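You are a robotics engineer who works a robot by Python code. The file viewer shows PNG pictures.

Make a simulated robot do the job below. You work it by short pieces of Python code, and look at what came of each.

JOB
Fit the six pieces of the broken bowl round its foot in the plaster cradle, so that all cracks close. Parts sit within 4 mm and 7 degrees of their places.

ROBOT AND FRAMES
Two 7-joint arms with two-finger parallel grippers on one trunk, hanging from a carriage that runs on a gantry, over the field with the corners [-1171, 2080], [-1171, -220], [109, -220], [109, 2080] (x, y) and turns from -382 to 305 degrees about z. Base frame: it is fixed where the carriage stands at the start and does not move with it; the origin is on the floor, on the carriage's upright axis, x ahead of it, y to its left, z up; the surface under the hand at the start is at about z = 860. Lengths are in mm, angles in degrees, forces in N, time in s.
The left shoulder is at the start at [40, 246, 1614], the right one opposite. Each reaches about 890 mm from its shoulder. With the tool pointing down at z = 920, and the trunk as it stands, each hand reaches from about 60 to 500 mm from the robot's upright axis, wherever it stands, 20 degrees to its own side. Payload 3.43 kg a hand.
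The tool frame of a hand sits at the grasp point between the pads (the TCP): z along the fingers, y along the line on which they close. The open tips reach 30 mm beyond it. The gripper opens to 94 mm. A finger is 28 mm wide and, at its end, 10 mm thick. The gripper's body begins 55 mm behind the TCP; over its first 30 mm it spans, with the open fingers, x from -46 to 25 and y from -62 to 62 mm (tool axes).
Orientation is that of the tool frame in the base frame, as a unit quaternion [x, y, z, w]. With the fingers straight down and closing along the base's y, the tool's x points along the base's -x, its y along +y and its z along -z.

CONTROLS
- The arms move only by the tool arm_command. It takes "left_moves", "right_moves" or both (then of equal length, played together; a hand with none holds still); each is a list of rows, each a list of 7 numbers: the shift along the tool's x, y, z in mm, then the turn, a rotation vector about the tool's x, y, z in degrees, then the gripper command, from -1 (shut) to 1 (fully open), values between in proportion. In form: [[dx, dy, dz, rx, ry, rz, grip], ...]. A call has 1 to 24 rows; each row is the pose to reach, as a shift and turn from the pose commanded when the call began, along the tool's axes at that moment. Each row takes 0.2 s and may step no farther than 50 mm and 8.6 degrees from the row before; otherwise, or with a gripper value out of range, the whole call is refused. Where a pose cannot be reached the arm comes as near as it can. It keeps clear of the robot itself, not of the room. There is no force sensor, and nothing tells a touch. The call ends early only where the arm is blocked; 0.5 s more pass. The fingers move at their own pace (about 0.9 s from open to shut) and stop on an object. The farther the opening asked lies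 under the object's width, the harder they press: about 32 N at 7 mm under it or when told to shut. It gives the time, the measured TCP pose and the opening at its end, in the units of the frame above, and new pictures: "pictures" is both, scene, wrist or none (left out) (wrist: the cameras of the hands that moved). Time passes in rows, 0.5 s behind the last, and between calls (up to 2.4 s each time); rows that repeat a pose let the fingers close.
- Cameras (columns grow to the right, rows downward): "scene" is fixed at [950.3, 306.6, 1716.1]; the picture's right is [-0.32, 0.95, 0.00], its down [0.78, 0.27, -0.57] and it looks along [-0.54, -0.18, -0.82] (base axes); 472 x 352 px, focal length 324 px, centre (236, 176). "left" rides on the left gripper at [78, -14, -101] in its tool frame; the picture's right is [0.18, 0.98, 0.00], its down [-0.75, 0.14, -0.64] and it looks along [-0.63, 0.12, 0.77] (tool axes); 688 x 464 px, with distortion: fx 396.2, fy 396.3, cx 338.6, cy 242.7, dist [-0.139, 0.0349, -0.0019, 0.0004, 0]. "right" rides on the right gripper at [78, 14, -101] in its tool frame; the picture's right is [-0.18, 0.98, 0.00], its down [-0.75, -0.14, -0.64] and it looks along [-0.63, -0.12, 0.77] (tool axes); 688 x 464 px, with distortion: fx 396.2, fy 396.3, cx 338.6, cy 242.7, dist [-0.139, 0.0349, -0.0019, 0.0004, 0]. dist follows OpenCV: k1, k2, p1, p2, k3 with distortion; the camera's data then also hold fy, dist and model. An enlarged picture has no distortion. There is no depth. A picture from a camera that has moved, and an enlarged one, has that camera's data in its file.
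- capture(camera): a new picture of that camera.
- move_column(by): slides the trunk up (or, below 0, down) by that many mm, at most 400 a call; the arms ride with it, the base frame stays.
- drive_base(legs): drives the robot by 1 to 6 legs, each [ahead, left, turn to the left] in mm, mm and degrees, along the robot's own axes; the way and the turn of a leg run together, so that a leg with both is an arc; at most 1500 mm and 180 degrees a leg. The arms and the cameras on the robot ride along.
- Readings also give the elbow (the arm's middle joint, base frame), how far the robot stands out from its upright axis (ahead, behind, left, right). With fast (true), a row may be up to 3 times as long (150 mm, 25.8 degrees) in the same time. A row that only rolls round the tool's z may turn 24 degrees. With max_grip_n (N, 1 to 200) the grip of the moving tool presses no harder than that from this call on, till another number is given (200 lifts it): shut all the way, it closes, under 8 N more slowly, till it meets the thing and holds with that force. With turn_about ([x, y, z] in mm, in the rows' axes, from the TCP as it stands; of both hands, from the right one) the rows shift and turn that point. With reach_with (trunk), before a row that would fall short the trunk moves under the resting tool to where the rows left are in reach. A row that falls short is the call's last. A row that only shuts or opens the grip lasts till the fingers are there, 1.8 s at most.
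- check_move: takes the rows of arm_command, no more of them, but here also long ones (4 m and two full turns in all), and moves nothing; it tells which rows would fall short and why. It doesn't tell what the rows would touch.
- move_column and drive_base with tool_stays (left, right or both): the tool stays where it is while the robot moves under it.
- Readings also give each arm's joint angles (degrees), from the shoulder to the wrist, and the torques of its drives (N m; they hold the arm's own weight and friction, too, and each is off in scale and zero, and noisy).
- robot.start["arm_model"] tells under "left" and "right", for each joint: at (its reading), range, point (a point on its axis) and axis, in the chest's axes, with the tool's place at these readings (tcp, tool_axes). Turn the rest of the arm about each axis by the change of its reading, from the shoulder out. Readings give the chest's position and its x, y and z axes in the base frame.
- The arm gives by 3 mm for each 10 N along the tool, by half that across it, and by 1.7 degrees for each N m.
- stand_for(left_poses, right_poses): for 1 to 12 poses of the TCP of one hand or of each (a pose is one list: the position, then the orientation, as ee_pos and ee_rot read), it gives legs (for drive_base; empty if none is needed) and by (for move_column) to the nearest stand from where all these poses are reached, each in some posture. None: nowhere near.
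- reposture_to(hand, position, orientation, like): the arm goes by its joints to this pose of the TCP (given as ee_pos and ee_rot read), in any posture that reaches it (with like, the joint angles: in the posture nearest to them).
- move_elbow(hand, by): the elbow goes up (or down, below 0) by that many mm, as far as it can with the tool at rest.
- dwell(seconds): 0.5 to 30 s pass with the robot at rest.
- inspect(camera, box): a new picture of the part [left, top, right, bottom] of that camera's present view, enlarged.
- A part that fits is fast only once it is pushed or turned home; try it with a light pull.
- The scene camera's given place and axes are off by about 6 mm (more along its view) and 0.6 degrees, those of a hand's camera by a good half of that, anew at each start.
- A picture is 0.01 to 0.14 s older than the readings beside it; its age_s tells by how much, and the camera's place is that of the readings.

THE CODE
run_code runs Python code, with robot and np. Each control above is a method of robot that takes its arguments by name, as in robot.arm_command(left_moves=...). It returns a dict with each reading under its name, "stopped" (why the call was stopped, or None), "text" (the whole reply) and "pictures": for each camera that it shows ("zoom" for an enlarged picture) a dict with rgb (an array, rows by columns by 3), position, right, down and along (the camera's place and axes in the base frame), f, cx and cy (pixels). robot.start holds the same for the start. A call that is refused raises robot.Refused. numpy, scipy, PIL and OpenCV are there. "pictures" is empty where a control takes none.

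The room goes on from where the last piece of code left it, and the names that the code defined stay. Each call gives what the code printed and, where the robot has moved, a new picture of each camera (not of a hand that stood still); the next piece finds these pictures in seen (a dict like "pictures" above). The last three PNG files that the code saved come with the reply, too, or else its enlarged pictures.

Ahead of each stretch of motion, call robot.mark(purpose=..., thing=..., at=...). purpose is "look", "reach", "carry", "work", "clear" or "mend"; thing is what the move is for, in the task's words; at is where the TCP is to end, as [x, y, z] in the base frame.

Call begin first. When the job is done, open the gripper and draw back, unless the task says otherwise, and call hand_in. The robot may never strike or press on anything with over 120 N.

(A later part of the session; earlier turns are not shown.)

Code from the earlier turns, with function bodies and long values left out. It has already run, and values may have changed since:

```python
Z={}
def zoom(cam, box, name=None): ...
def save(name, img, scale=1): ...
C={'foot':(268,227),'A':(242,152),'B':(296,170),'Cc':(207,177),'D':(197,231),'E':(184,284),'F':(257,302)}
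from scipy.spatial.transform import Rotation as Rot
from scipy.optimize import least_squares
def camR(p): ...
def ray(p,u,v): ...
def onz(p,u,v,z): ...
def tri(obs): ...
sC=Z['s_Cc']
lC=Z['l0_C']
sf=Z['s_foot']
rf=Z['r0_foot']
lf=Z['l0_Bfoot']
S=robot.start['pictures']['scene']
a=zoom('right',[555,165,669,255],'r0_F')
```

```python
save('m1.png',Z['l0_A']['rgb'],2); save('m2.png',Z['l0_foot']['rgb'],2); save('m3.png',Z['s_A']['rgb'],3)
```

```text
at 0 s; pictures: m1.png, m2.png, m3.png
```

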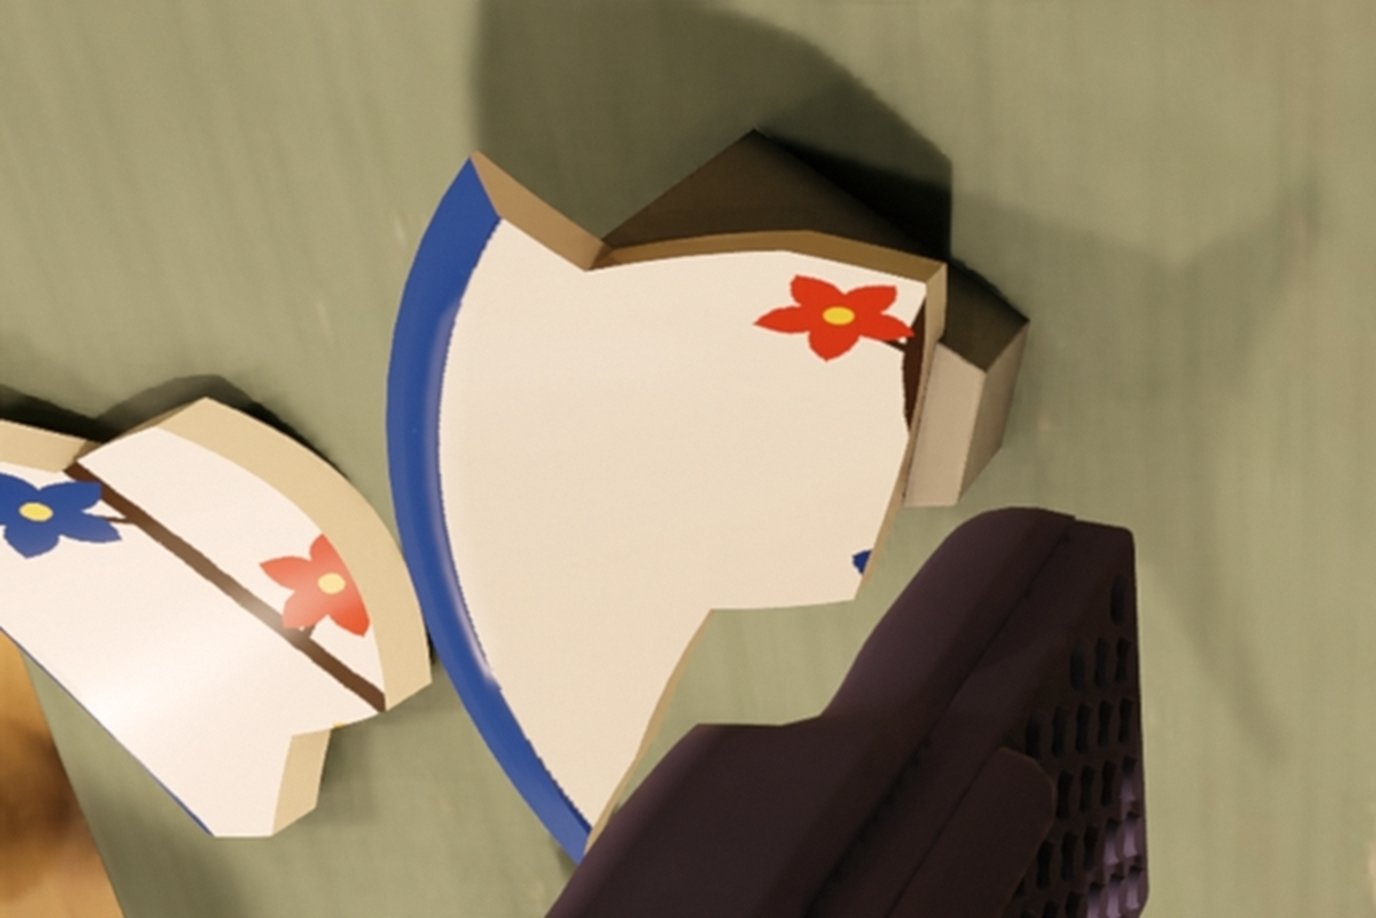

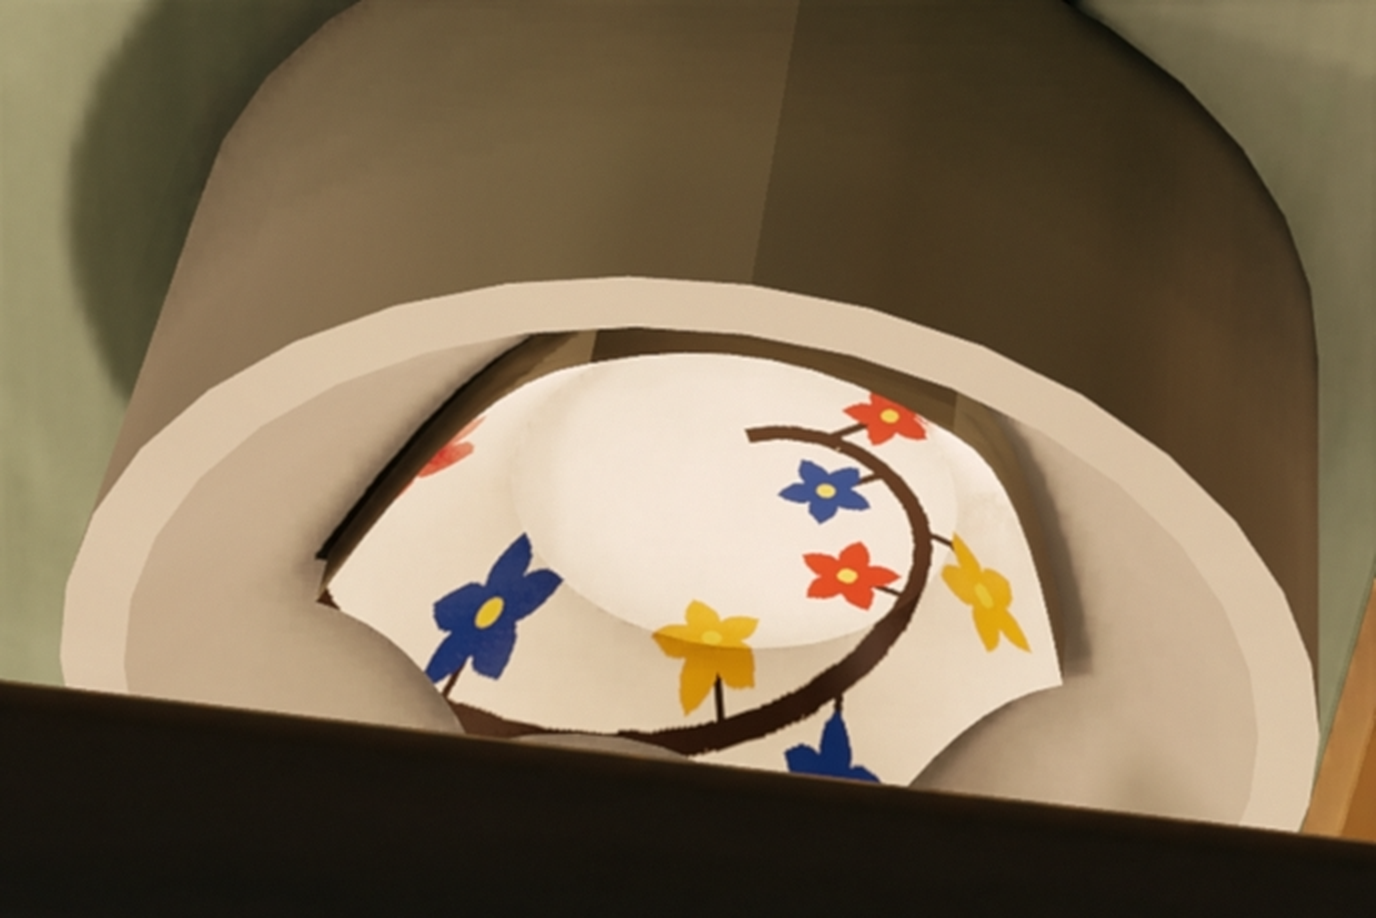

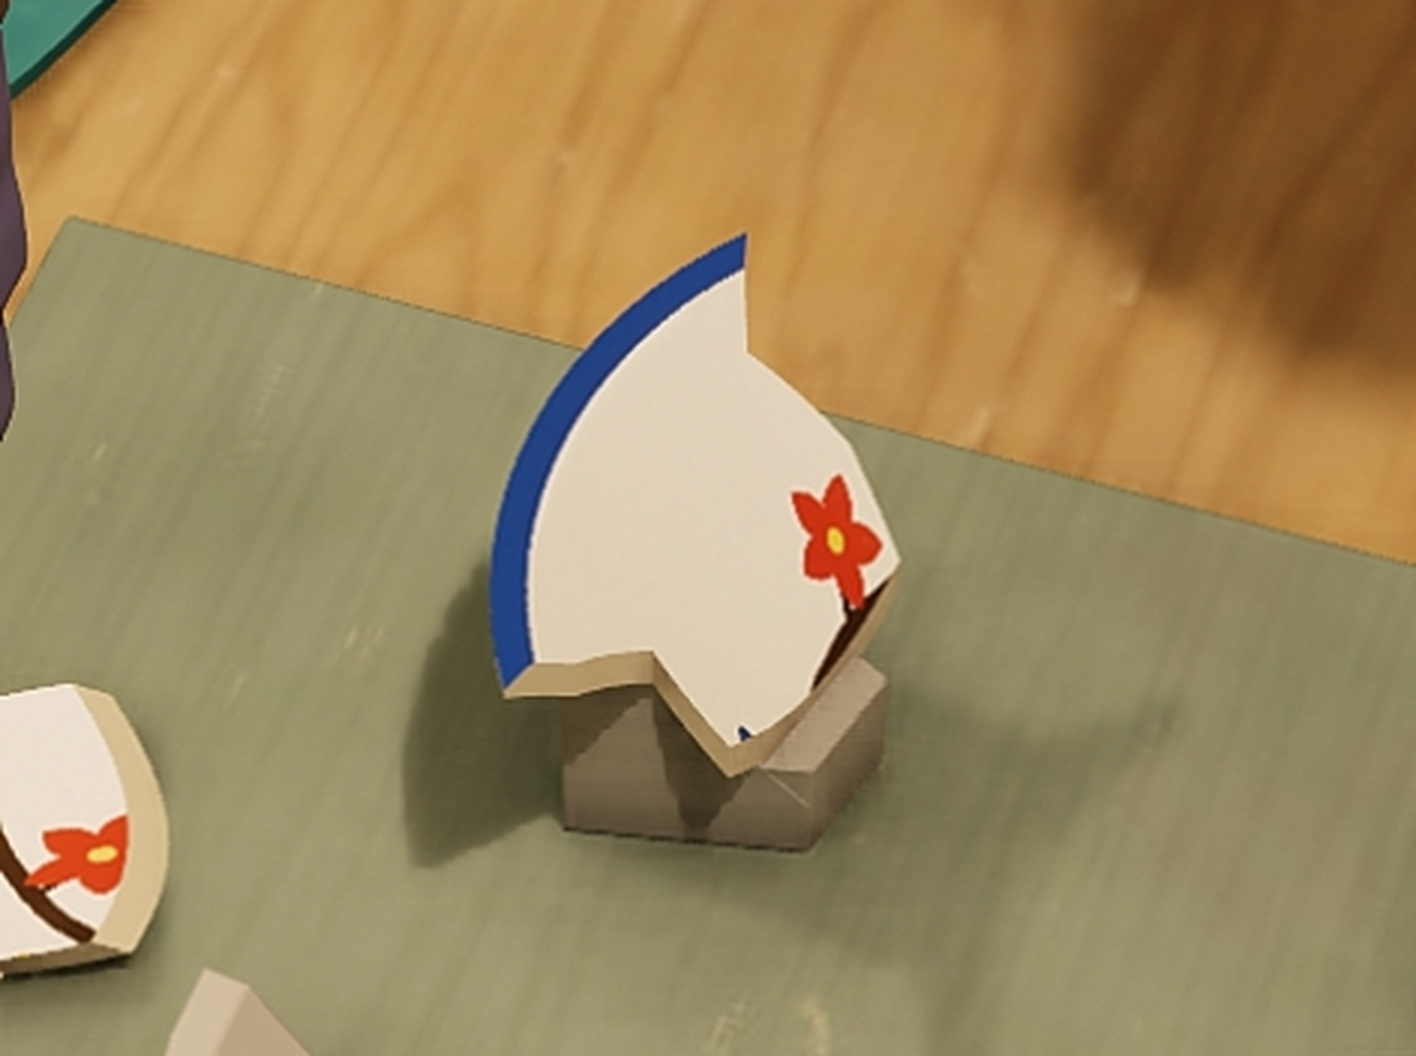

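```python
save('m1.png',Z['s_B']['rgb'],3); save('m2.png',Z['s_D']['rgb'],3); save('m3.png',Z['s_E']['rgb'],3)
```

```text
at 0 s; pictures: m1.png, m2.png, m3.png
```

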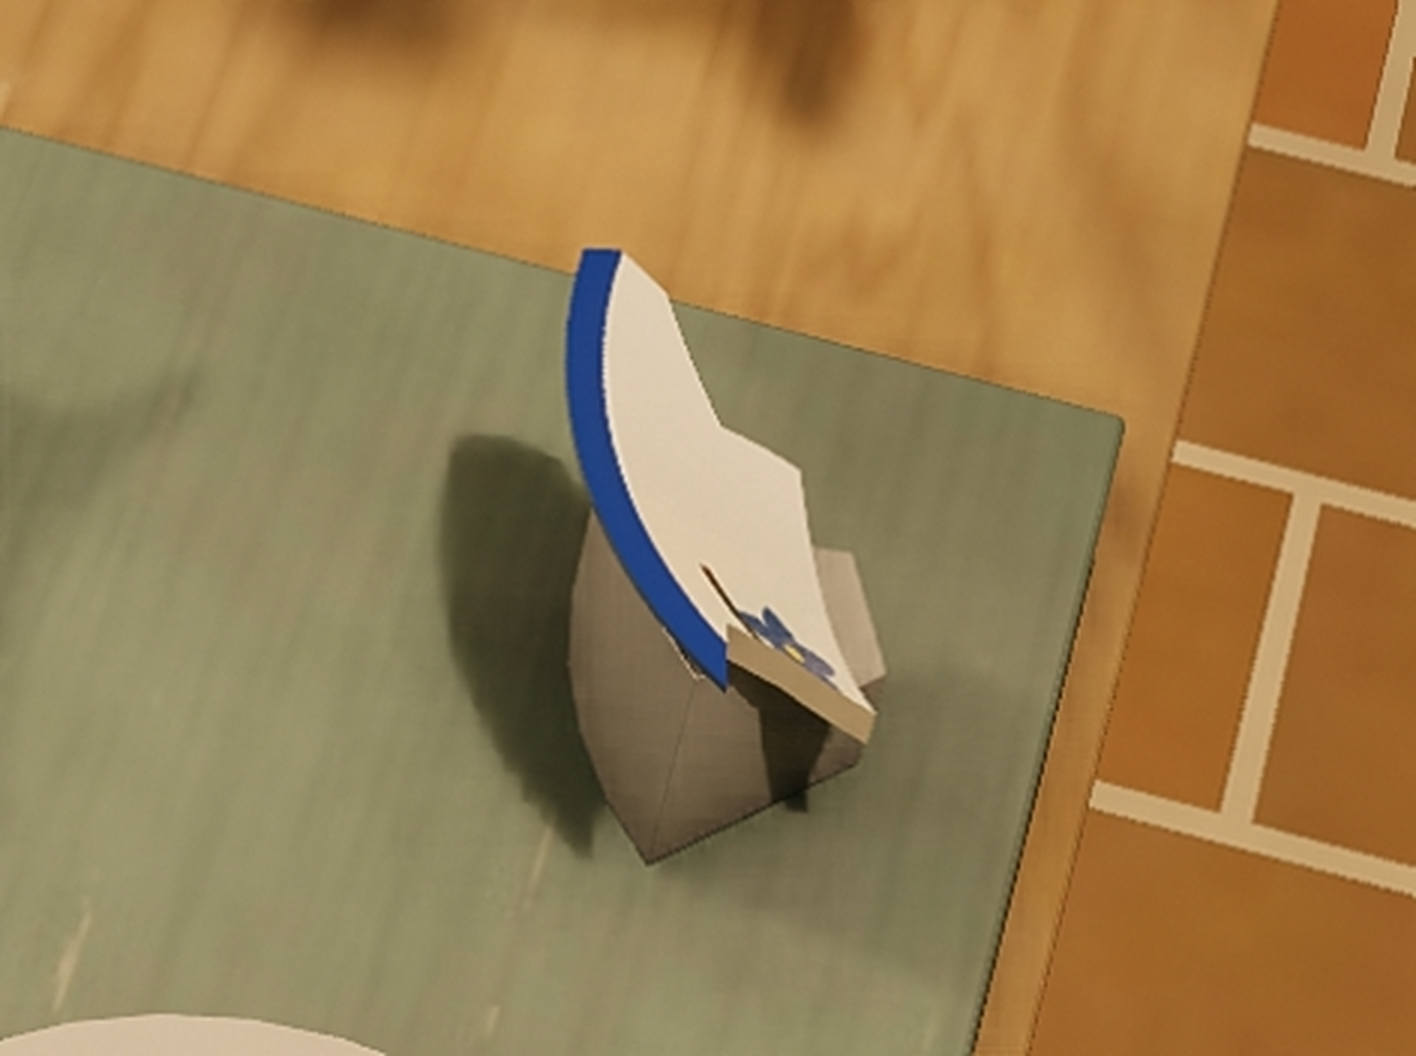

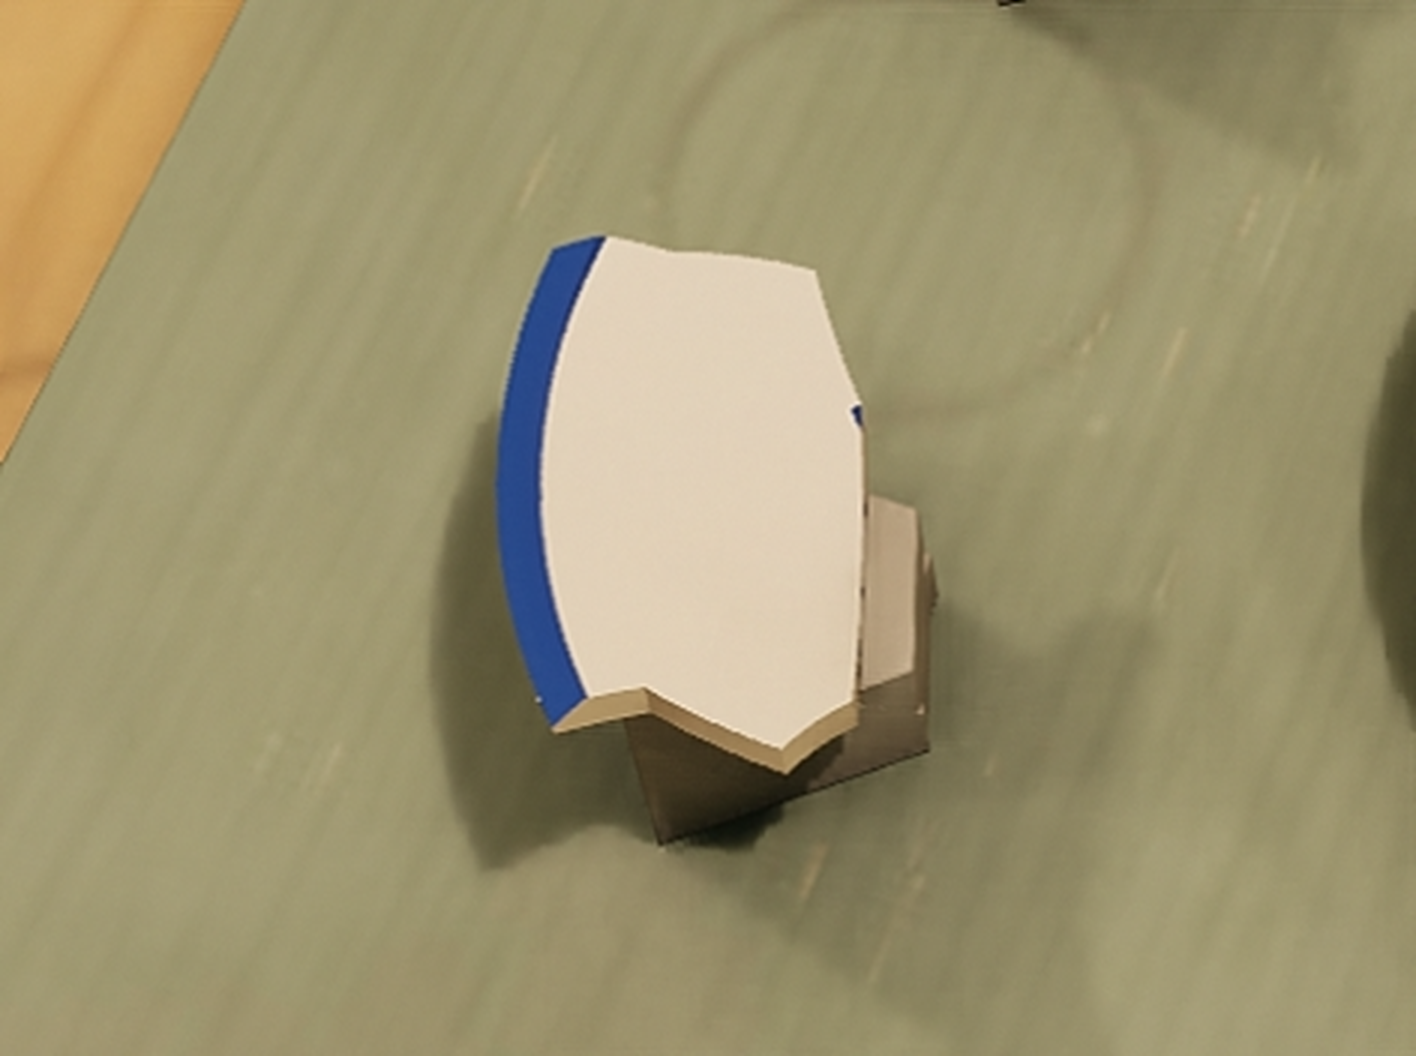

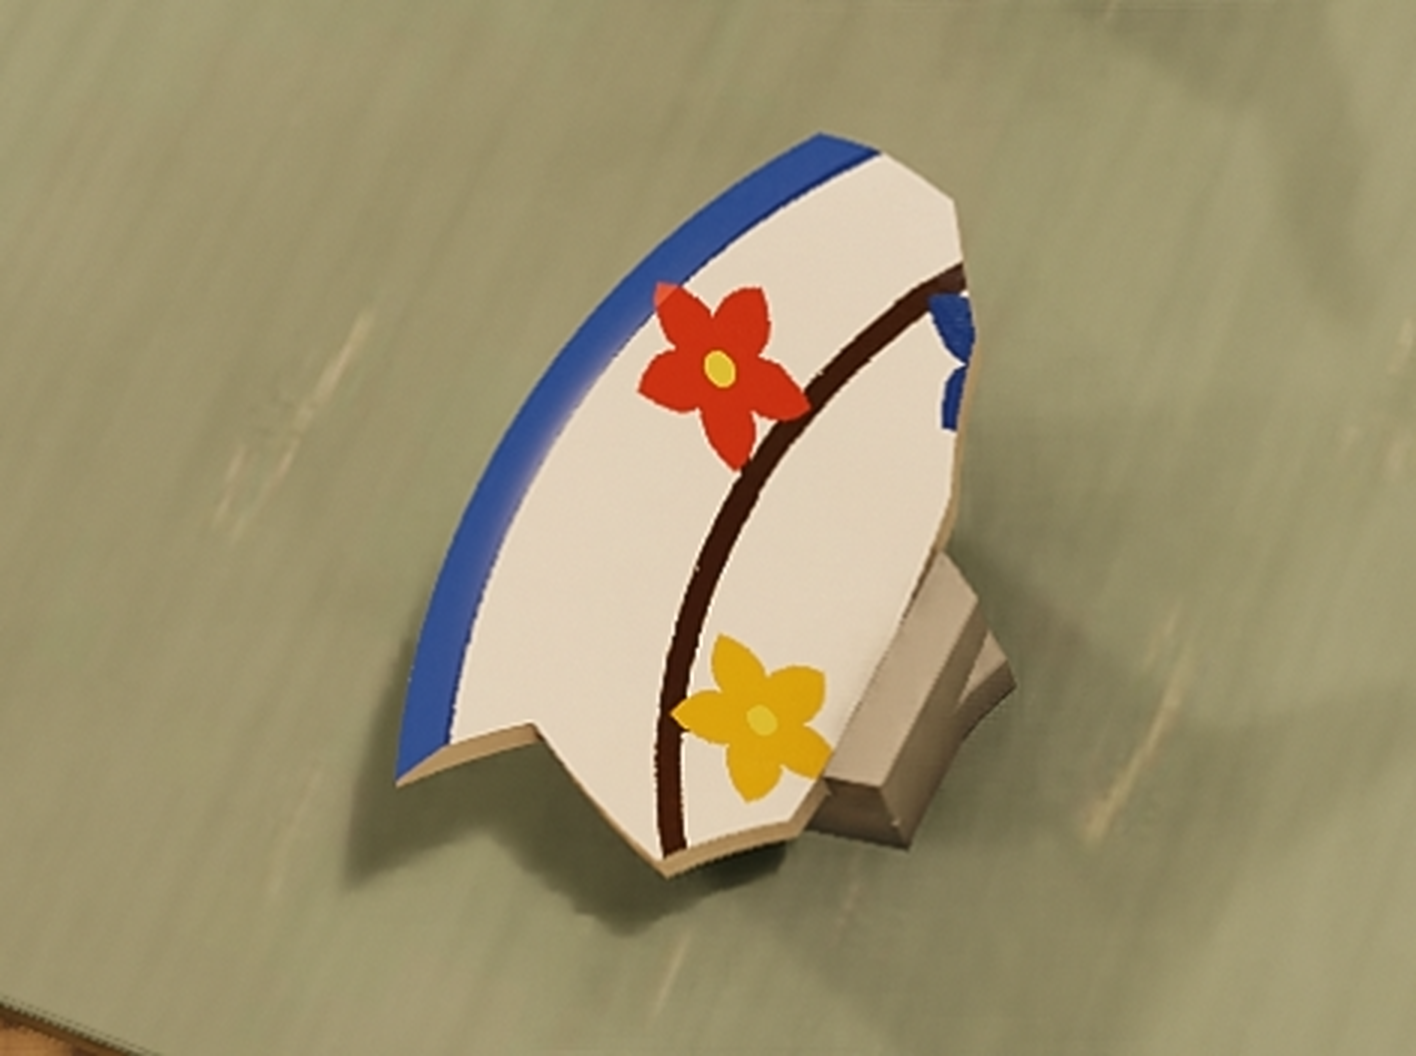

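```python
save('m1.png',Z['s_F']['rgb'],3); a=zoom('scene',[220,192,318,266],'s_cradle'); save('m2.png',a['rgb'],3)
a=zoom('right',[380,0,460,50],'r0_standC'); save('m3.png',a['rgb'],2)
```

```text
at 0 s; pictures: m1.png, m2.png, m3.png
```

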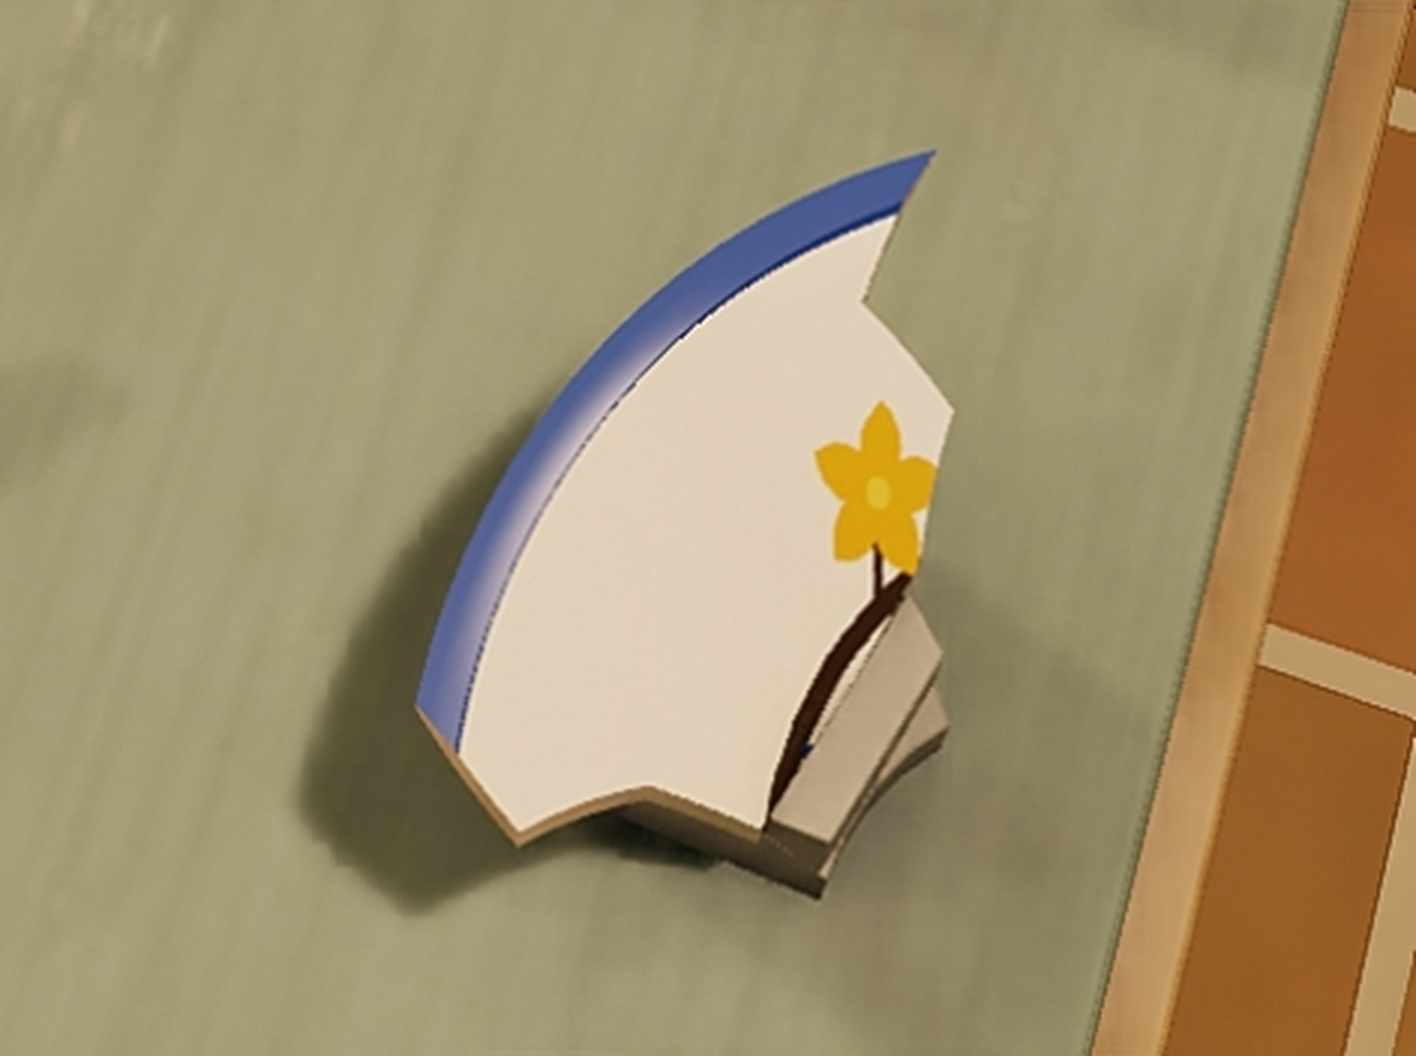

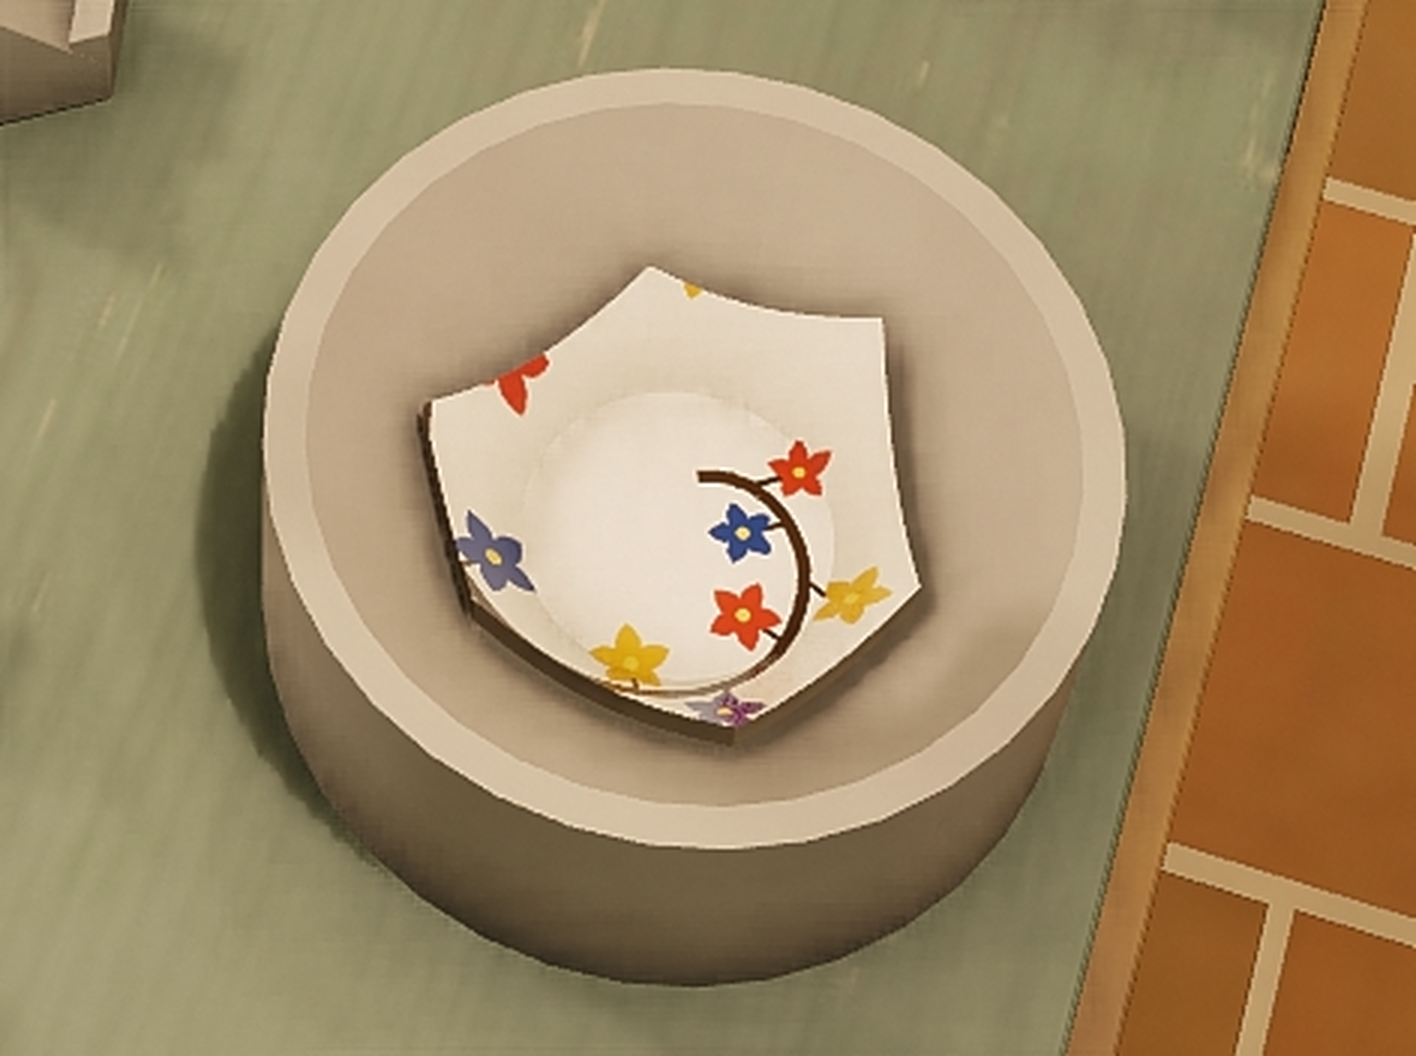

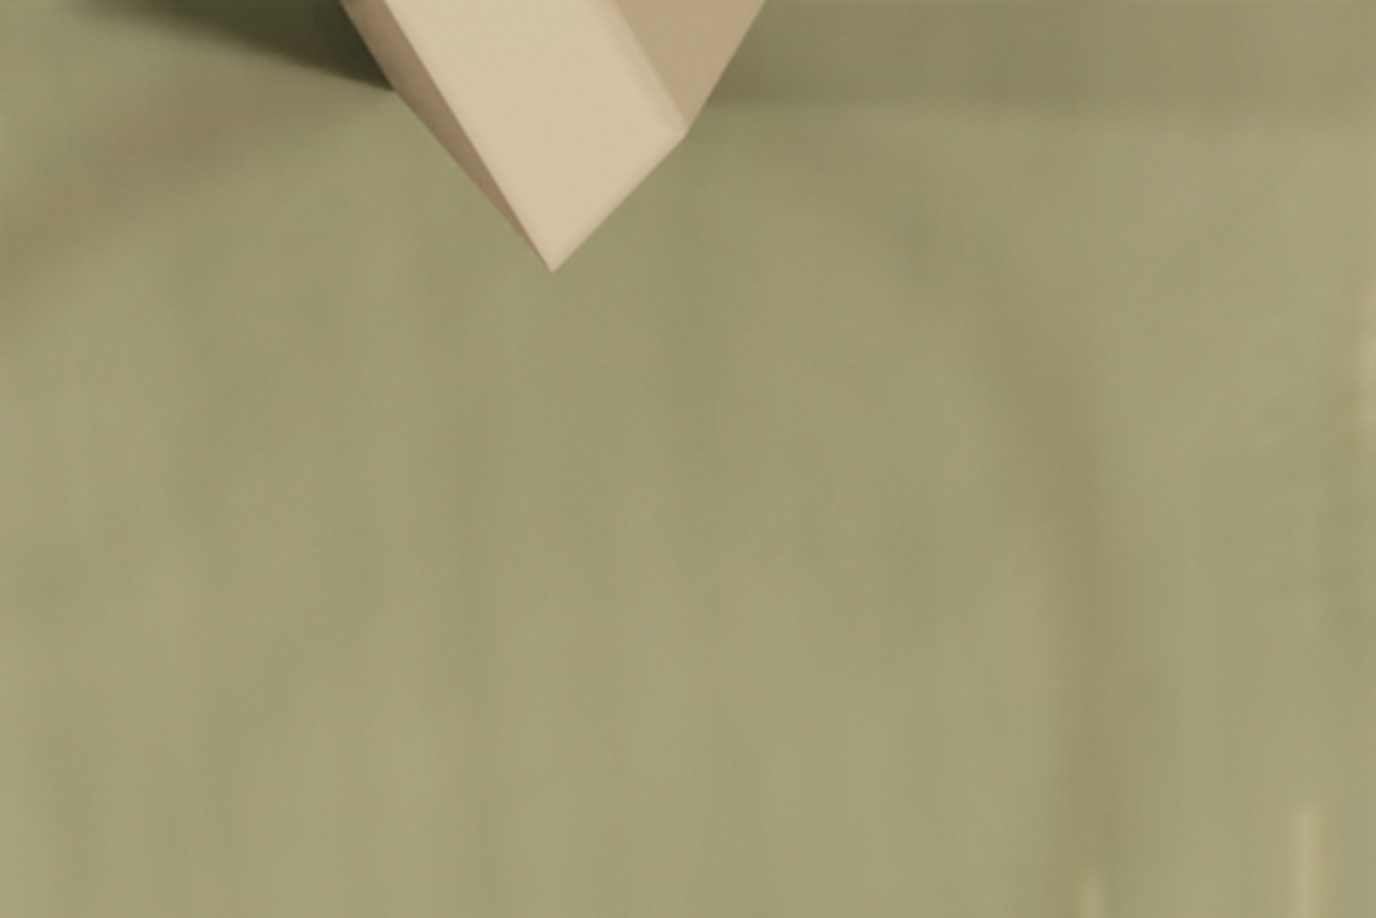

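```python
import time
PK={
('s_A',3,'A'):{'4_3':(745,268),'4_o':(746,233),'4_2':(748,352),'4_1':(850,443),'4_0':(899,560),'3_3':(534,662),'3_o':(503,688),'3_1':(653,652),'3_0':(731,746),'fl':(836,540)},
('l0_A',2,'A'):{'4_3':(500,213),'4_o':(472,155),'4_2':(586,270),'4_1':(782,251),'4_0':(926,284),'3_0':(854,599),'3_1':(711,610),'fl':(838,316)},
('s_B',3,'B'):{'2_3':(622,250),'2_o':(583,249),'2_2':(668,295),'2_1':(720,427),'2_0':(801,470),'1_o':(726,690),'1_2':(728,624),'1_0':(876,713),'fl':(794,653)},
('l0_B',2,'B'):{'2_3':(445,263),'2_o':(389,268),'2_2':(535,218),'2_1':(653,262),'2_0':(787,153),'1_0':(886,554),'1_1':(757,627),'1_2':(660,742),'1_3':(653,852),'1_o':(656,904),'fl':(768,586)},
('s_D',3,'D'):{'3_3':(602,236),'3_o':(553,248),'3_2':(672,251),'3_1':(815,270),'3_0':(861,403),'2_3':(585,699),'2_o':(551,727),'2_2':(645,687),'2_1':(782,748),'2_0':(853,699)},
('r0_D',2,'D'):{'3_3':(434,380),'3_o':(386,426),'3_2':(488,298),'3_1':(602,127),'3_0':(669,150),'2_0':(793,430),'2_1':(801,605),'2_2':(696,720),'2_3':(682,821),'2_o':(664,857)},
('s_E',3,'E'):{'1_o':(820,132),'1_3':(875,150),'1_2':(952,200),'1_1':(974,335),'0_o':(396,782),'0_3':(446,746),'0_2':(534,723),'0_1':(664,860),'0_0':(793,820),'fl':(720,369),'fl2':(762,720)},
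('r0_E',2,'E'):{'1_o':(665,347),'1_3':(728,338),'0_o':(538,877),'0_3':(565,842),'0_2':(597,744),'0_1':(698,672),'0_0':(742,512),'fl':(627,476),'fl2':(704,508)},
('s_F',3,'F'):{'5_o':(936,150),'5_3':(900,203),'5_2':(862,301),'5_1':(953,410),'4_o':(416,705),'4_3':(456,750),'4_2':(519,833),'4_1':(648,786),'4_0':(762,829)},
('r0_F',2,'F'):{'5_o':(1064,344),'5_3':(1018,409)},
('s_Cc',3,'C'):{'0_o':(358,218),'0_3':(380,190),'0_2':(462,172),'0_1':(580,262),'0_0':(706,231),'5_0':(727,488),'5_1':(607,512),'5_2':(516,583),'5_3':(436,587),'5_o':(404,590),'fl':(518,294),'fl2':(737,401)},
('l0_C',2,'C'):{'0_3':(34,190),'0_2':(130,144),'0_1':(478,223),'0_0':(645,146),'5_0':(1030,628),'5_1':(874,668),'5_2':(838,837),'5_3':(738,838),'fl':(438,289),'fl2':(940,411)},
('s_foot',2.5,'O'):{'0_0':(545,192),'1_0':(790,248),'2_0':(830,533),'3_0':(632,683),'5_0':(312,338),'red1':(702,411),'blue1':(642,475),'red2':(642,562),'yel1':(757,545),'yel2':(522,613),'blue2':(377,500),'blue3':(625,664),'start':(595,414)},
('r0_foot',2,'O'):{'2_0':(1213,258),'3_0':(950,582),'4_0':(585,568),'red1':(970,72),'blue1':(884,207),'red2':(882,321),'yel1':(1060,255),'yel2':(733,458),'blue2':(570,451),'blue3':(908,534),'start':(820,158)},
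('l0_foot',2,'O'):{'0_0':(591,360),'1_0':(953,430),'2_0':(1062,685),'5_0':(318,600),'red1':(889,416),'blue1':(826,490),'red2':(847,576),'yel1':(984,595),'yel2':(711,638),'blue2':(489,612),'start':(748,435)},
('s_A',3,'W'):{'sA1':(810,770),'sA2':(886,680)},
('l0_A',2,'W'):{'sA1':(955,505),'sA2':(985,371)},
('s_B',3,'W'):{'sB1':(851,551),'sB2':(885,675),'mat1':(1124,421)},
('l0_B',2,'W'):{'sB1':(871,192),'sB2':(915,370)},
('s_D',3,'W'):{'sD1':(917,510),'sD2':(913,672)},
('r0_D',2,'W'):{'sD1':(749,172),'sD2':(820,335)},
('s_Cc',3,'W'):{'sC1':(797,808),'sC2':(846,797)},
('r0_standC',2,'W'):{'sC1':(553,272),'sC2':(686,133)},
}
a=zoom('left',[360,20,474,97],'l0_mat'); save('m1.png',a['rgb'],1)
a=zoom('right',[300,245,414,322],'r0_mat'); save('m2.png',a['rgb'],1)
a=zoom('scene',[95,275,173,333],'s_mat2'); b=zoom('scene',[240,294,318,352],'s_mat3'); save('m3.png',np.hstack([a['rgb'],b['rgb']]),1.5)
```

```text
at 0 s; pictures: m1.png, m2.png, m3.png
```

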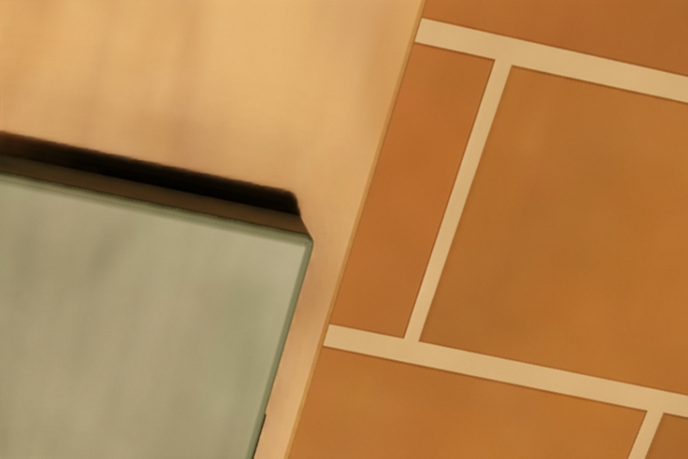

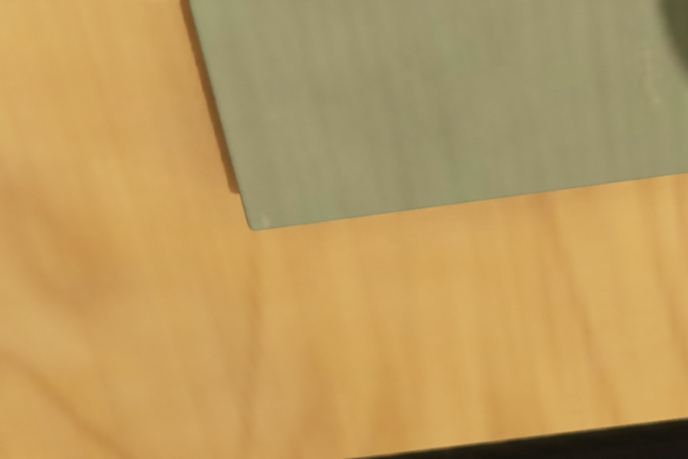

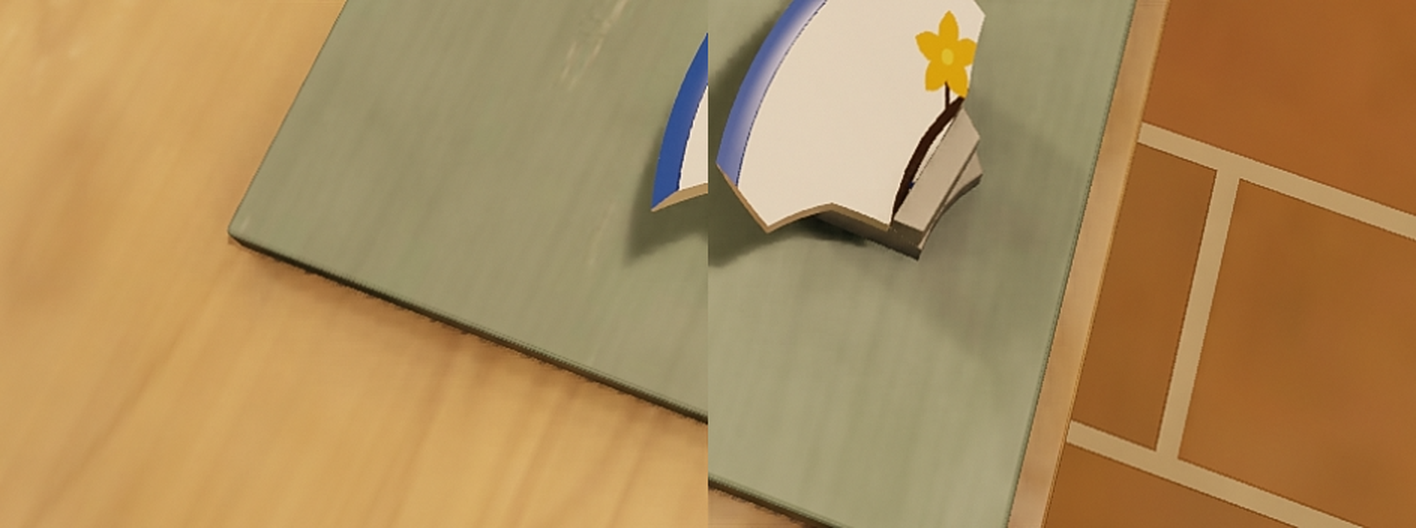

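```python
PK[('l0_mat',1,'W')]={'mat1':(311,240)}
PK[('r0_mat',1,'W')]={'mat2':(251,229)}
PK[('s_mat2',1.5,'W')]={'mat2':(230,231)}
def camname(n): return {'s':'scene','l':'left','r':'right'}[n[0]]
def corr_cam(p,c):
    R=camR(p); return np.array(p['position'],float)+R@c[:3], R@Rot.from_rotvec(np.radians(c[3:])).as_matrix()
def proj(p,c,X):
    o,R=corr_cam(p,c); Y=(np.atleast_2d(X)-o)@R
    return np.c_[p['f']*Y[:,0]/Y[:,2]+p['cx'],p['f']*Y[:,1]/Y[:,2]+p['cy']]
obs={}
for (n,s,o),d in PK.items():
    for k,(u,v) in d.items(): obs.setdefault((o,k),[]).append((n,u/s,v/s))
keys=[k for k in obs if len({camname(a[0]) for a in obs[k]})>1]
X0=np.array([tri([(Z[n],u,v) for n,u,v in obs[k]])[0] for k in keys])
cams=['scene','left','right']
sig={'scene':np.array([4,4,6,.4,.4,.4]),'left':np.array([2,2,3,.22,.22,.22]),'right':np.array([2,2,3,.22,.22,.22])}
def res(x):
    cc=dict(zip(cams,x[:18].reshape(3,6))); X=x[18:].reshape(-1,3); r=[]
    for k,P in zip(keys,X):
        for n,u,v in obs[k]: r+=list((proj(Z[n],cc[camname(n)],P)[0]-[u,v])/0.7)
    for c in cams: r+=list(cc[c]/sig[c])
    return np.array(r)
s=least_squares(res,np.r_[np.zeros(18),X0.ravel()],loss='soft_l1')
CC=dict(zip(cams,s.x[:18].reshape(3,6))); print(CC)
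XX=dict(zip(keys,s.x[18:].reshape(-1,3)))
for k in keys: print(k,XX[k],[np.round(proj(Z[n],CC[camname(n)],XX[k])[0]-[u,v],1).tolist() for n,u,v in obs[k]])
```

```text
{'scene': array([ 0.12, -1.85,  3.32, -0.26, -0.4 ,  0.1 ]), 'left': array([ 1.45,  0.45, -0.99,  0.04,  0.08, -0.09]), 'right': array([-0.99,  0.28,  3.23,  0.06, -0.06,  0.08])}
('A', '4_3') [315.82 108.96 955.86] [[-0.4, -0.3], [0.2, 0.0]]
('A', '4_o') [308.99 107.26 956.4 ] [[0.3, 0.2], [-0.1, -0.0]]
('A', '4_2') [325.44 113.05 945.95] [[0.1, 0.1], [-0.0, -0.0]]
('A', '4_1') [325.13 131.38 928.7 ] [[-0.5, -0.3], [0.2, 0.0]]
('A', '4_0') [333.37 143.84 910.87] [[0.3, 0.2], [-0.2, -0.0]]
('A', '3_1') [381.17 114.87 931.87] [[0.1, 0.1], [-0.1, -0.0]]
('A', '3_0') [384.31 129.82 915.99] [[0.1, 0.1], [-0.1, -0.0]]
('A', 'fl') [337.72 133.35 917.6 ] [[-0.1, -0.1], [0.1, 0.0]]
('B', '2_3') [334.74 262.32 956.5 ] [[-0.3, -0.1], [0.1, 0.0]]
('B', '2_o') [336.45 256.57 956.35] [[0.4, 0.1], [-0.1, -0.0]]
('B', '2_2') [332.91 270.98 945.88] [[-0.5, -0.1], [0.2, 0.0]]
('B', '2_1') [343.42 285.1  928.84] [[0.4, 0.1], [-0.2, -0.0]]
('B', '2_0') [334.88 299.28 911.93] [[-0.2, -0.0], [0.1, 0.0]]
('B', '1_o') [413.54 297.99 956.06] [[0.1, 0.0], [-0.1, -0.0]]
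('B', '1_2') [395.42 295.25 947.88] [[-0.1, -0.0], [0.1, 0.0]]
('B', '1_0') [382.54 321.53 916.82] [[-0.1, -0.0], [0.0, 0.0]]
('B', 'fl') [383.32 306.32 928.07] [[-0.1, -0.0], [0.1, 0.0]]
('D', '3_3') [613.76  61.57 956.48] [[0.5, -0.0], [-0.2, 0.1]]
('D', '3_o') [618.14  55.63 957.06] [[-0.0, -0.0], [0.0, -0.0]]
('D', '3_2') [609.01  69.32 947.93] [[0.2, -0.0], [-0.1, 0.0]]
('D', '3_1') [597.98  85.67 931.83] [[0.1, -0.0], [-0.1, 0.0]]
('D', '3_0') [609.13  96.11 915.81] [[0.2, -0.0], [-0.1, 0.1]]
('D', '2_3') [680.28  87.82 956.98] [[0.2, 0.0], [-0.1, 0.1]]
('D', '2_o') [685.48  85.31 957.04] [[0.9, 0.0], [-0.3, 0.2]]
('D', '2_2') [672.29  91.88 946.51] [[-0.1, 0.0], [0.1, -0.0]]
('D', '2_1') [668.42 109.05 929.34] [[-0.3, 0.0], [0.1, -0.1]]
('D', '2_0') [652.01 111.79 912.35] [[-0.1, 0.0], [0.0, -0.0]]
('E', '1_o') [731.52 109.65 956.82] [[-0.5, -0.0], [0.2, -0.1]]
('E', '1_3') [731.55 117.07 956.77] [[-1.6, 0.0], [0.4, -0.2]]
('E', '0_o') [824.54  93.28 956.82] [[0.4, 0.0], [-0.2, 0.1]]
('E', '0_3') [818.54  97.11 956.37] [[0.3, 0.0], [-0.2, 0.1]]
('E', '0_2') [810.72 103.64 946.49] [[0.1, 0.0], [-0.0, 0.0]]
('E', '0_1') [817.77 121.66 928.96] [[-0.9, -0.0], [0.4, -0.2]]
('E', '0_0') [804.75 131.77 911.53] [[-0.2, -0.0], [0.1, -0.1]]
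('E', 'fl') [761.85 107.59 946.16] [[0.4, 0.0], [-0.2, 0.1]]
('E', 'fl2') [795.8  124.49 918.9 ] [[-0.1, -0.0], [0.0, -0.0]]
('F', '5_o') [713.57 301.8  956.65] [[-0.6, 0.2], [0.2, -0.1]]
('F', '5_3') [721.15 299.81 956.72] [[0.9, -0.2], [-0.2, 0.1]]
('C', '0_3') [402.68 -46.1  892.9 ] [[0.4, 0.5], [-0.2, 0.0]]
('C', '0_2') [395.13 -33.84 894.49] [[-0.2, -0.2], [0.1, -0.0]]
('C', '0_1') [401.66  -9.7  887.04] [[-0.5, -0.5], [0.2, 0.0]]
('C', '0_0') [389.54   9.81 888.45] [[0.3, 0.2], [-0.1, -0.0]]
('C', '5_0') [438.53  32.94 887.47] [[-0.3, -0.3], [0.1, 0.0]]
('C', '5_1') [448.18  13.94 885.27] [[-1.5, -0.9], [0.3, 0.0]]
('C', '5_2') [468.76   6.77 888.71] [[-0.4, -0.4], [0.2, 0.0]]
('C', '5_3') [472.78  -5.94 886.32] [[0.5, 0.4], [-0.2, -0.0]]
('C', 'fl') [410.81 -17.36 885.27] [[0.3, 0.3], [-0.1, -0.0]]
('C', 'fl2') [417.56  26.22 881.76] [[0.1, 0.1], [-0.1, -0.0]]
('O', '0_0') [521.73 238.1  923.75] [[0.1, 0.0], [-0.1, -0.0]]
('O', '1_0') [520.94 283.07 928.28] [[-0.2, -0.0], [0.1, 0.0]]
('O', '2_0') [570.28 303.43 924.04] [[-0.3, -0.2], [0.1, 0.2], [0.2, -0.1]]
('O', '3_0') [609.44 278.83 927.58] [[0.8, -0.3], [-0.3, 0.2]]
('O', '5_0') [566.02 206.9  929.  ] [[-1.4, -0.3], [0.4, 0.0]]
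('O', 'red1') [544.79 275.63 903.83] [[-0.0, -0.3], [-0.0, 0.2], [0.1, -0.1]]
('O', 'blue1') [560.51 268.83 903.72] [[0.2, -0.1], [-0.0, 0.1], [-0.0, -0.0]]
('O', 'red2') [576.79 273.32 903.75] [[0.1, -0.1], [0.2, 0.3], [-0.2, -0.3]]
('O', 'yel1') [570.09 291.94 910.23] [[0.1, -0.0], [-0.1, -0.1], [0.0, 0.1]]
('O', 'yel2') [593.09 255.99 903.84] [[0.4, 0.1], [-0.1, -0.1], [-0.2, 0.1]]
('O', 'blue2') [584.33 226.19 911.7 ] [[0.5, 0.4], [0.0, -0.2], [-0.4, 0.1]]
('O', 'blue3') [603.79 275.71 920.  ] [[-1.3, 0.3], [0.3, -0.2]]
('O', 'start') [551.92 257.58 903.85] [[0.1, 0.3], [-0.1, -0.3], [-0.1, 0.2]]
('W', 'sA1') [373.46 140.97 899.78] [[0.6, 0.3], [-0.3, -0.0]]
('W', 'sA2') [350.31 147.26 899.06] [[0.4, 0.2], [-0.2, -0.0]]
('W', 'sB1') [341.65 311.1  902.72] [[0.3, 0.0], [-0.1, -0.0]]
('W', 'sB2') [364.11 321.75 902.03] [[0.2, 0.0], [-0.1, -0.0]]
('W', 'mat1') [276.76 350.66 873.49] [[-0.3, -0.0], [0.1, 0.0]]
('W', 'sD1') [618.39 107.89 905.45] [[0.1, -0.0], [-0.0, 0.0]]
('W', 'sD2') [642.64 116.88 905.32] [[0.0, -0.0], [-0.0, 0.0]]
('W', 'sC1') [518.46  80.3  931.35] [[-0.3, 0.1], [0.0, -0.0]]
('W', 'sC2') [514.03  86.76 931.17] [[-0.3, 0.1], [0.0, -0.0]]
('W', 'mat2') [854.05 -37.06 874.8 ] [[0.1, -0.0], [-0.1, -0.0]]
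at 0 s; pictures: none, as the robot has not moved
```

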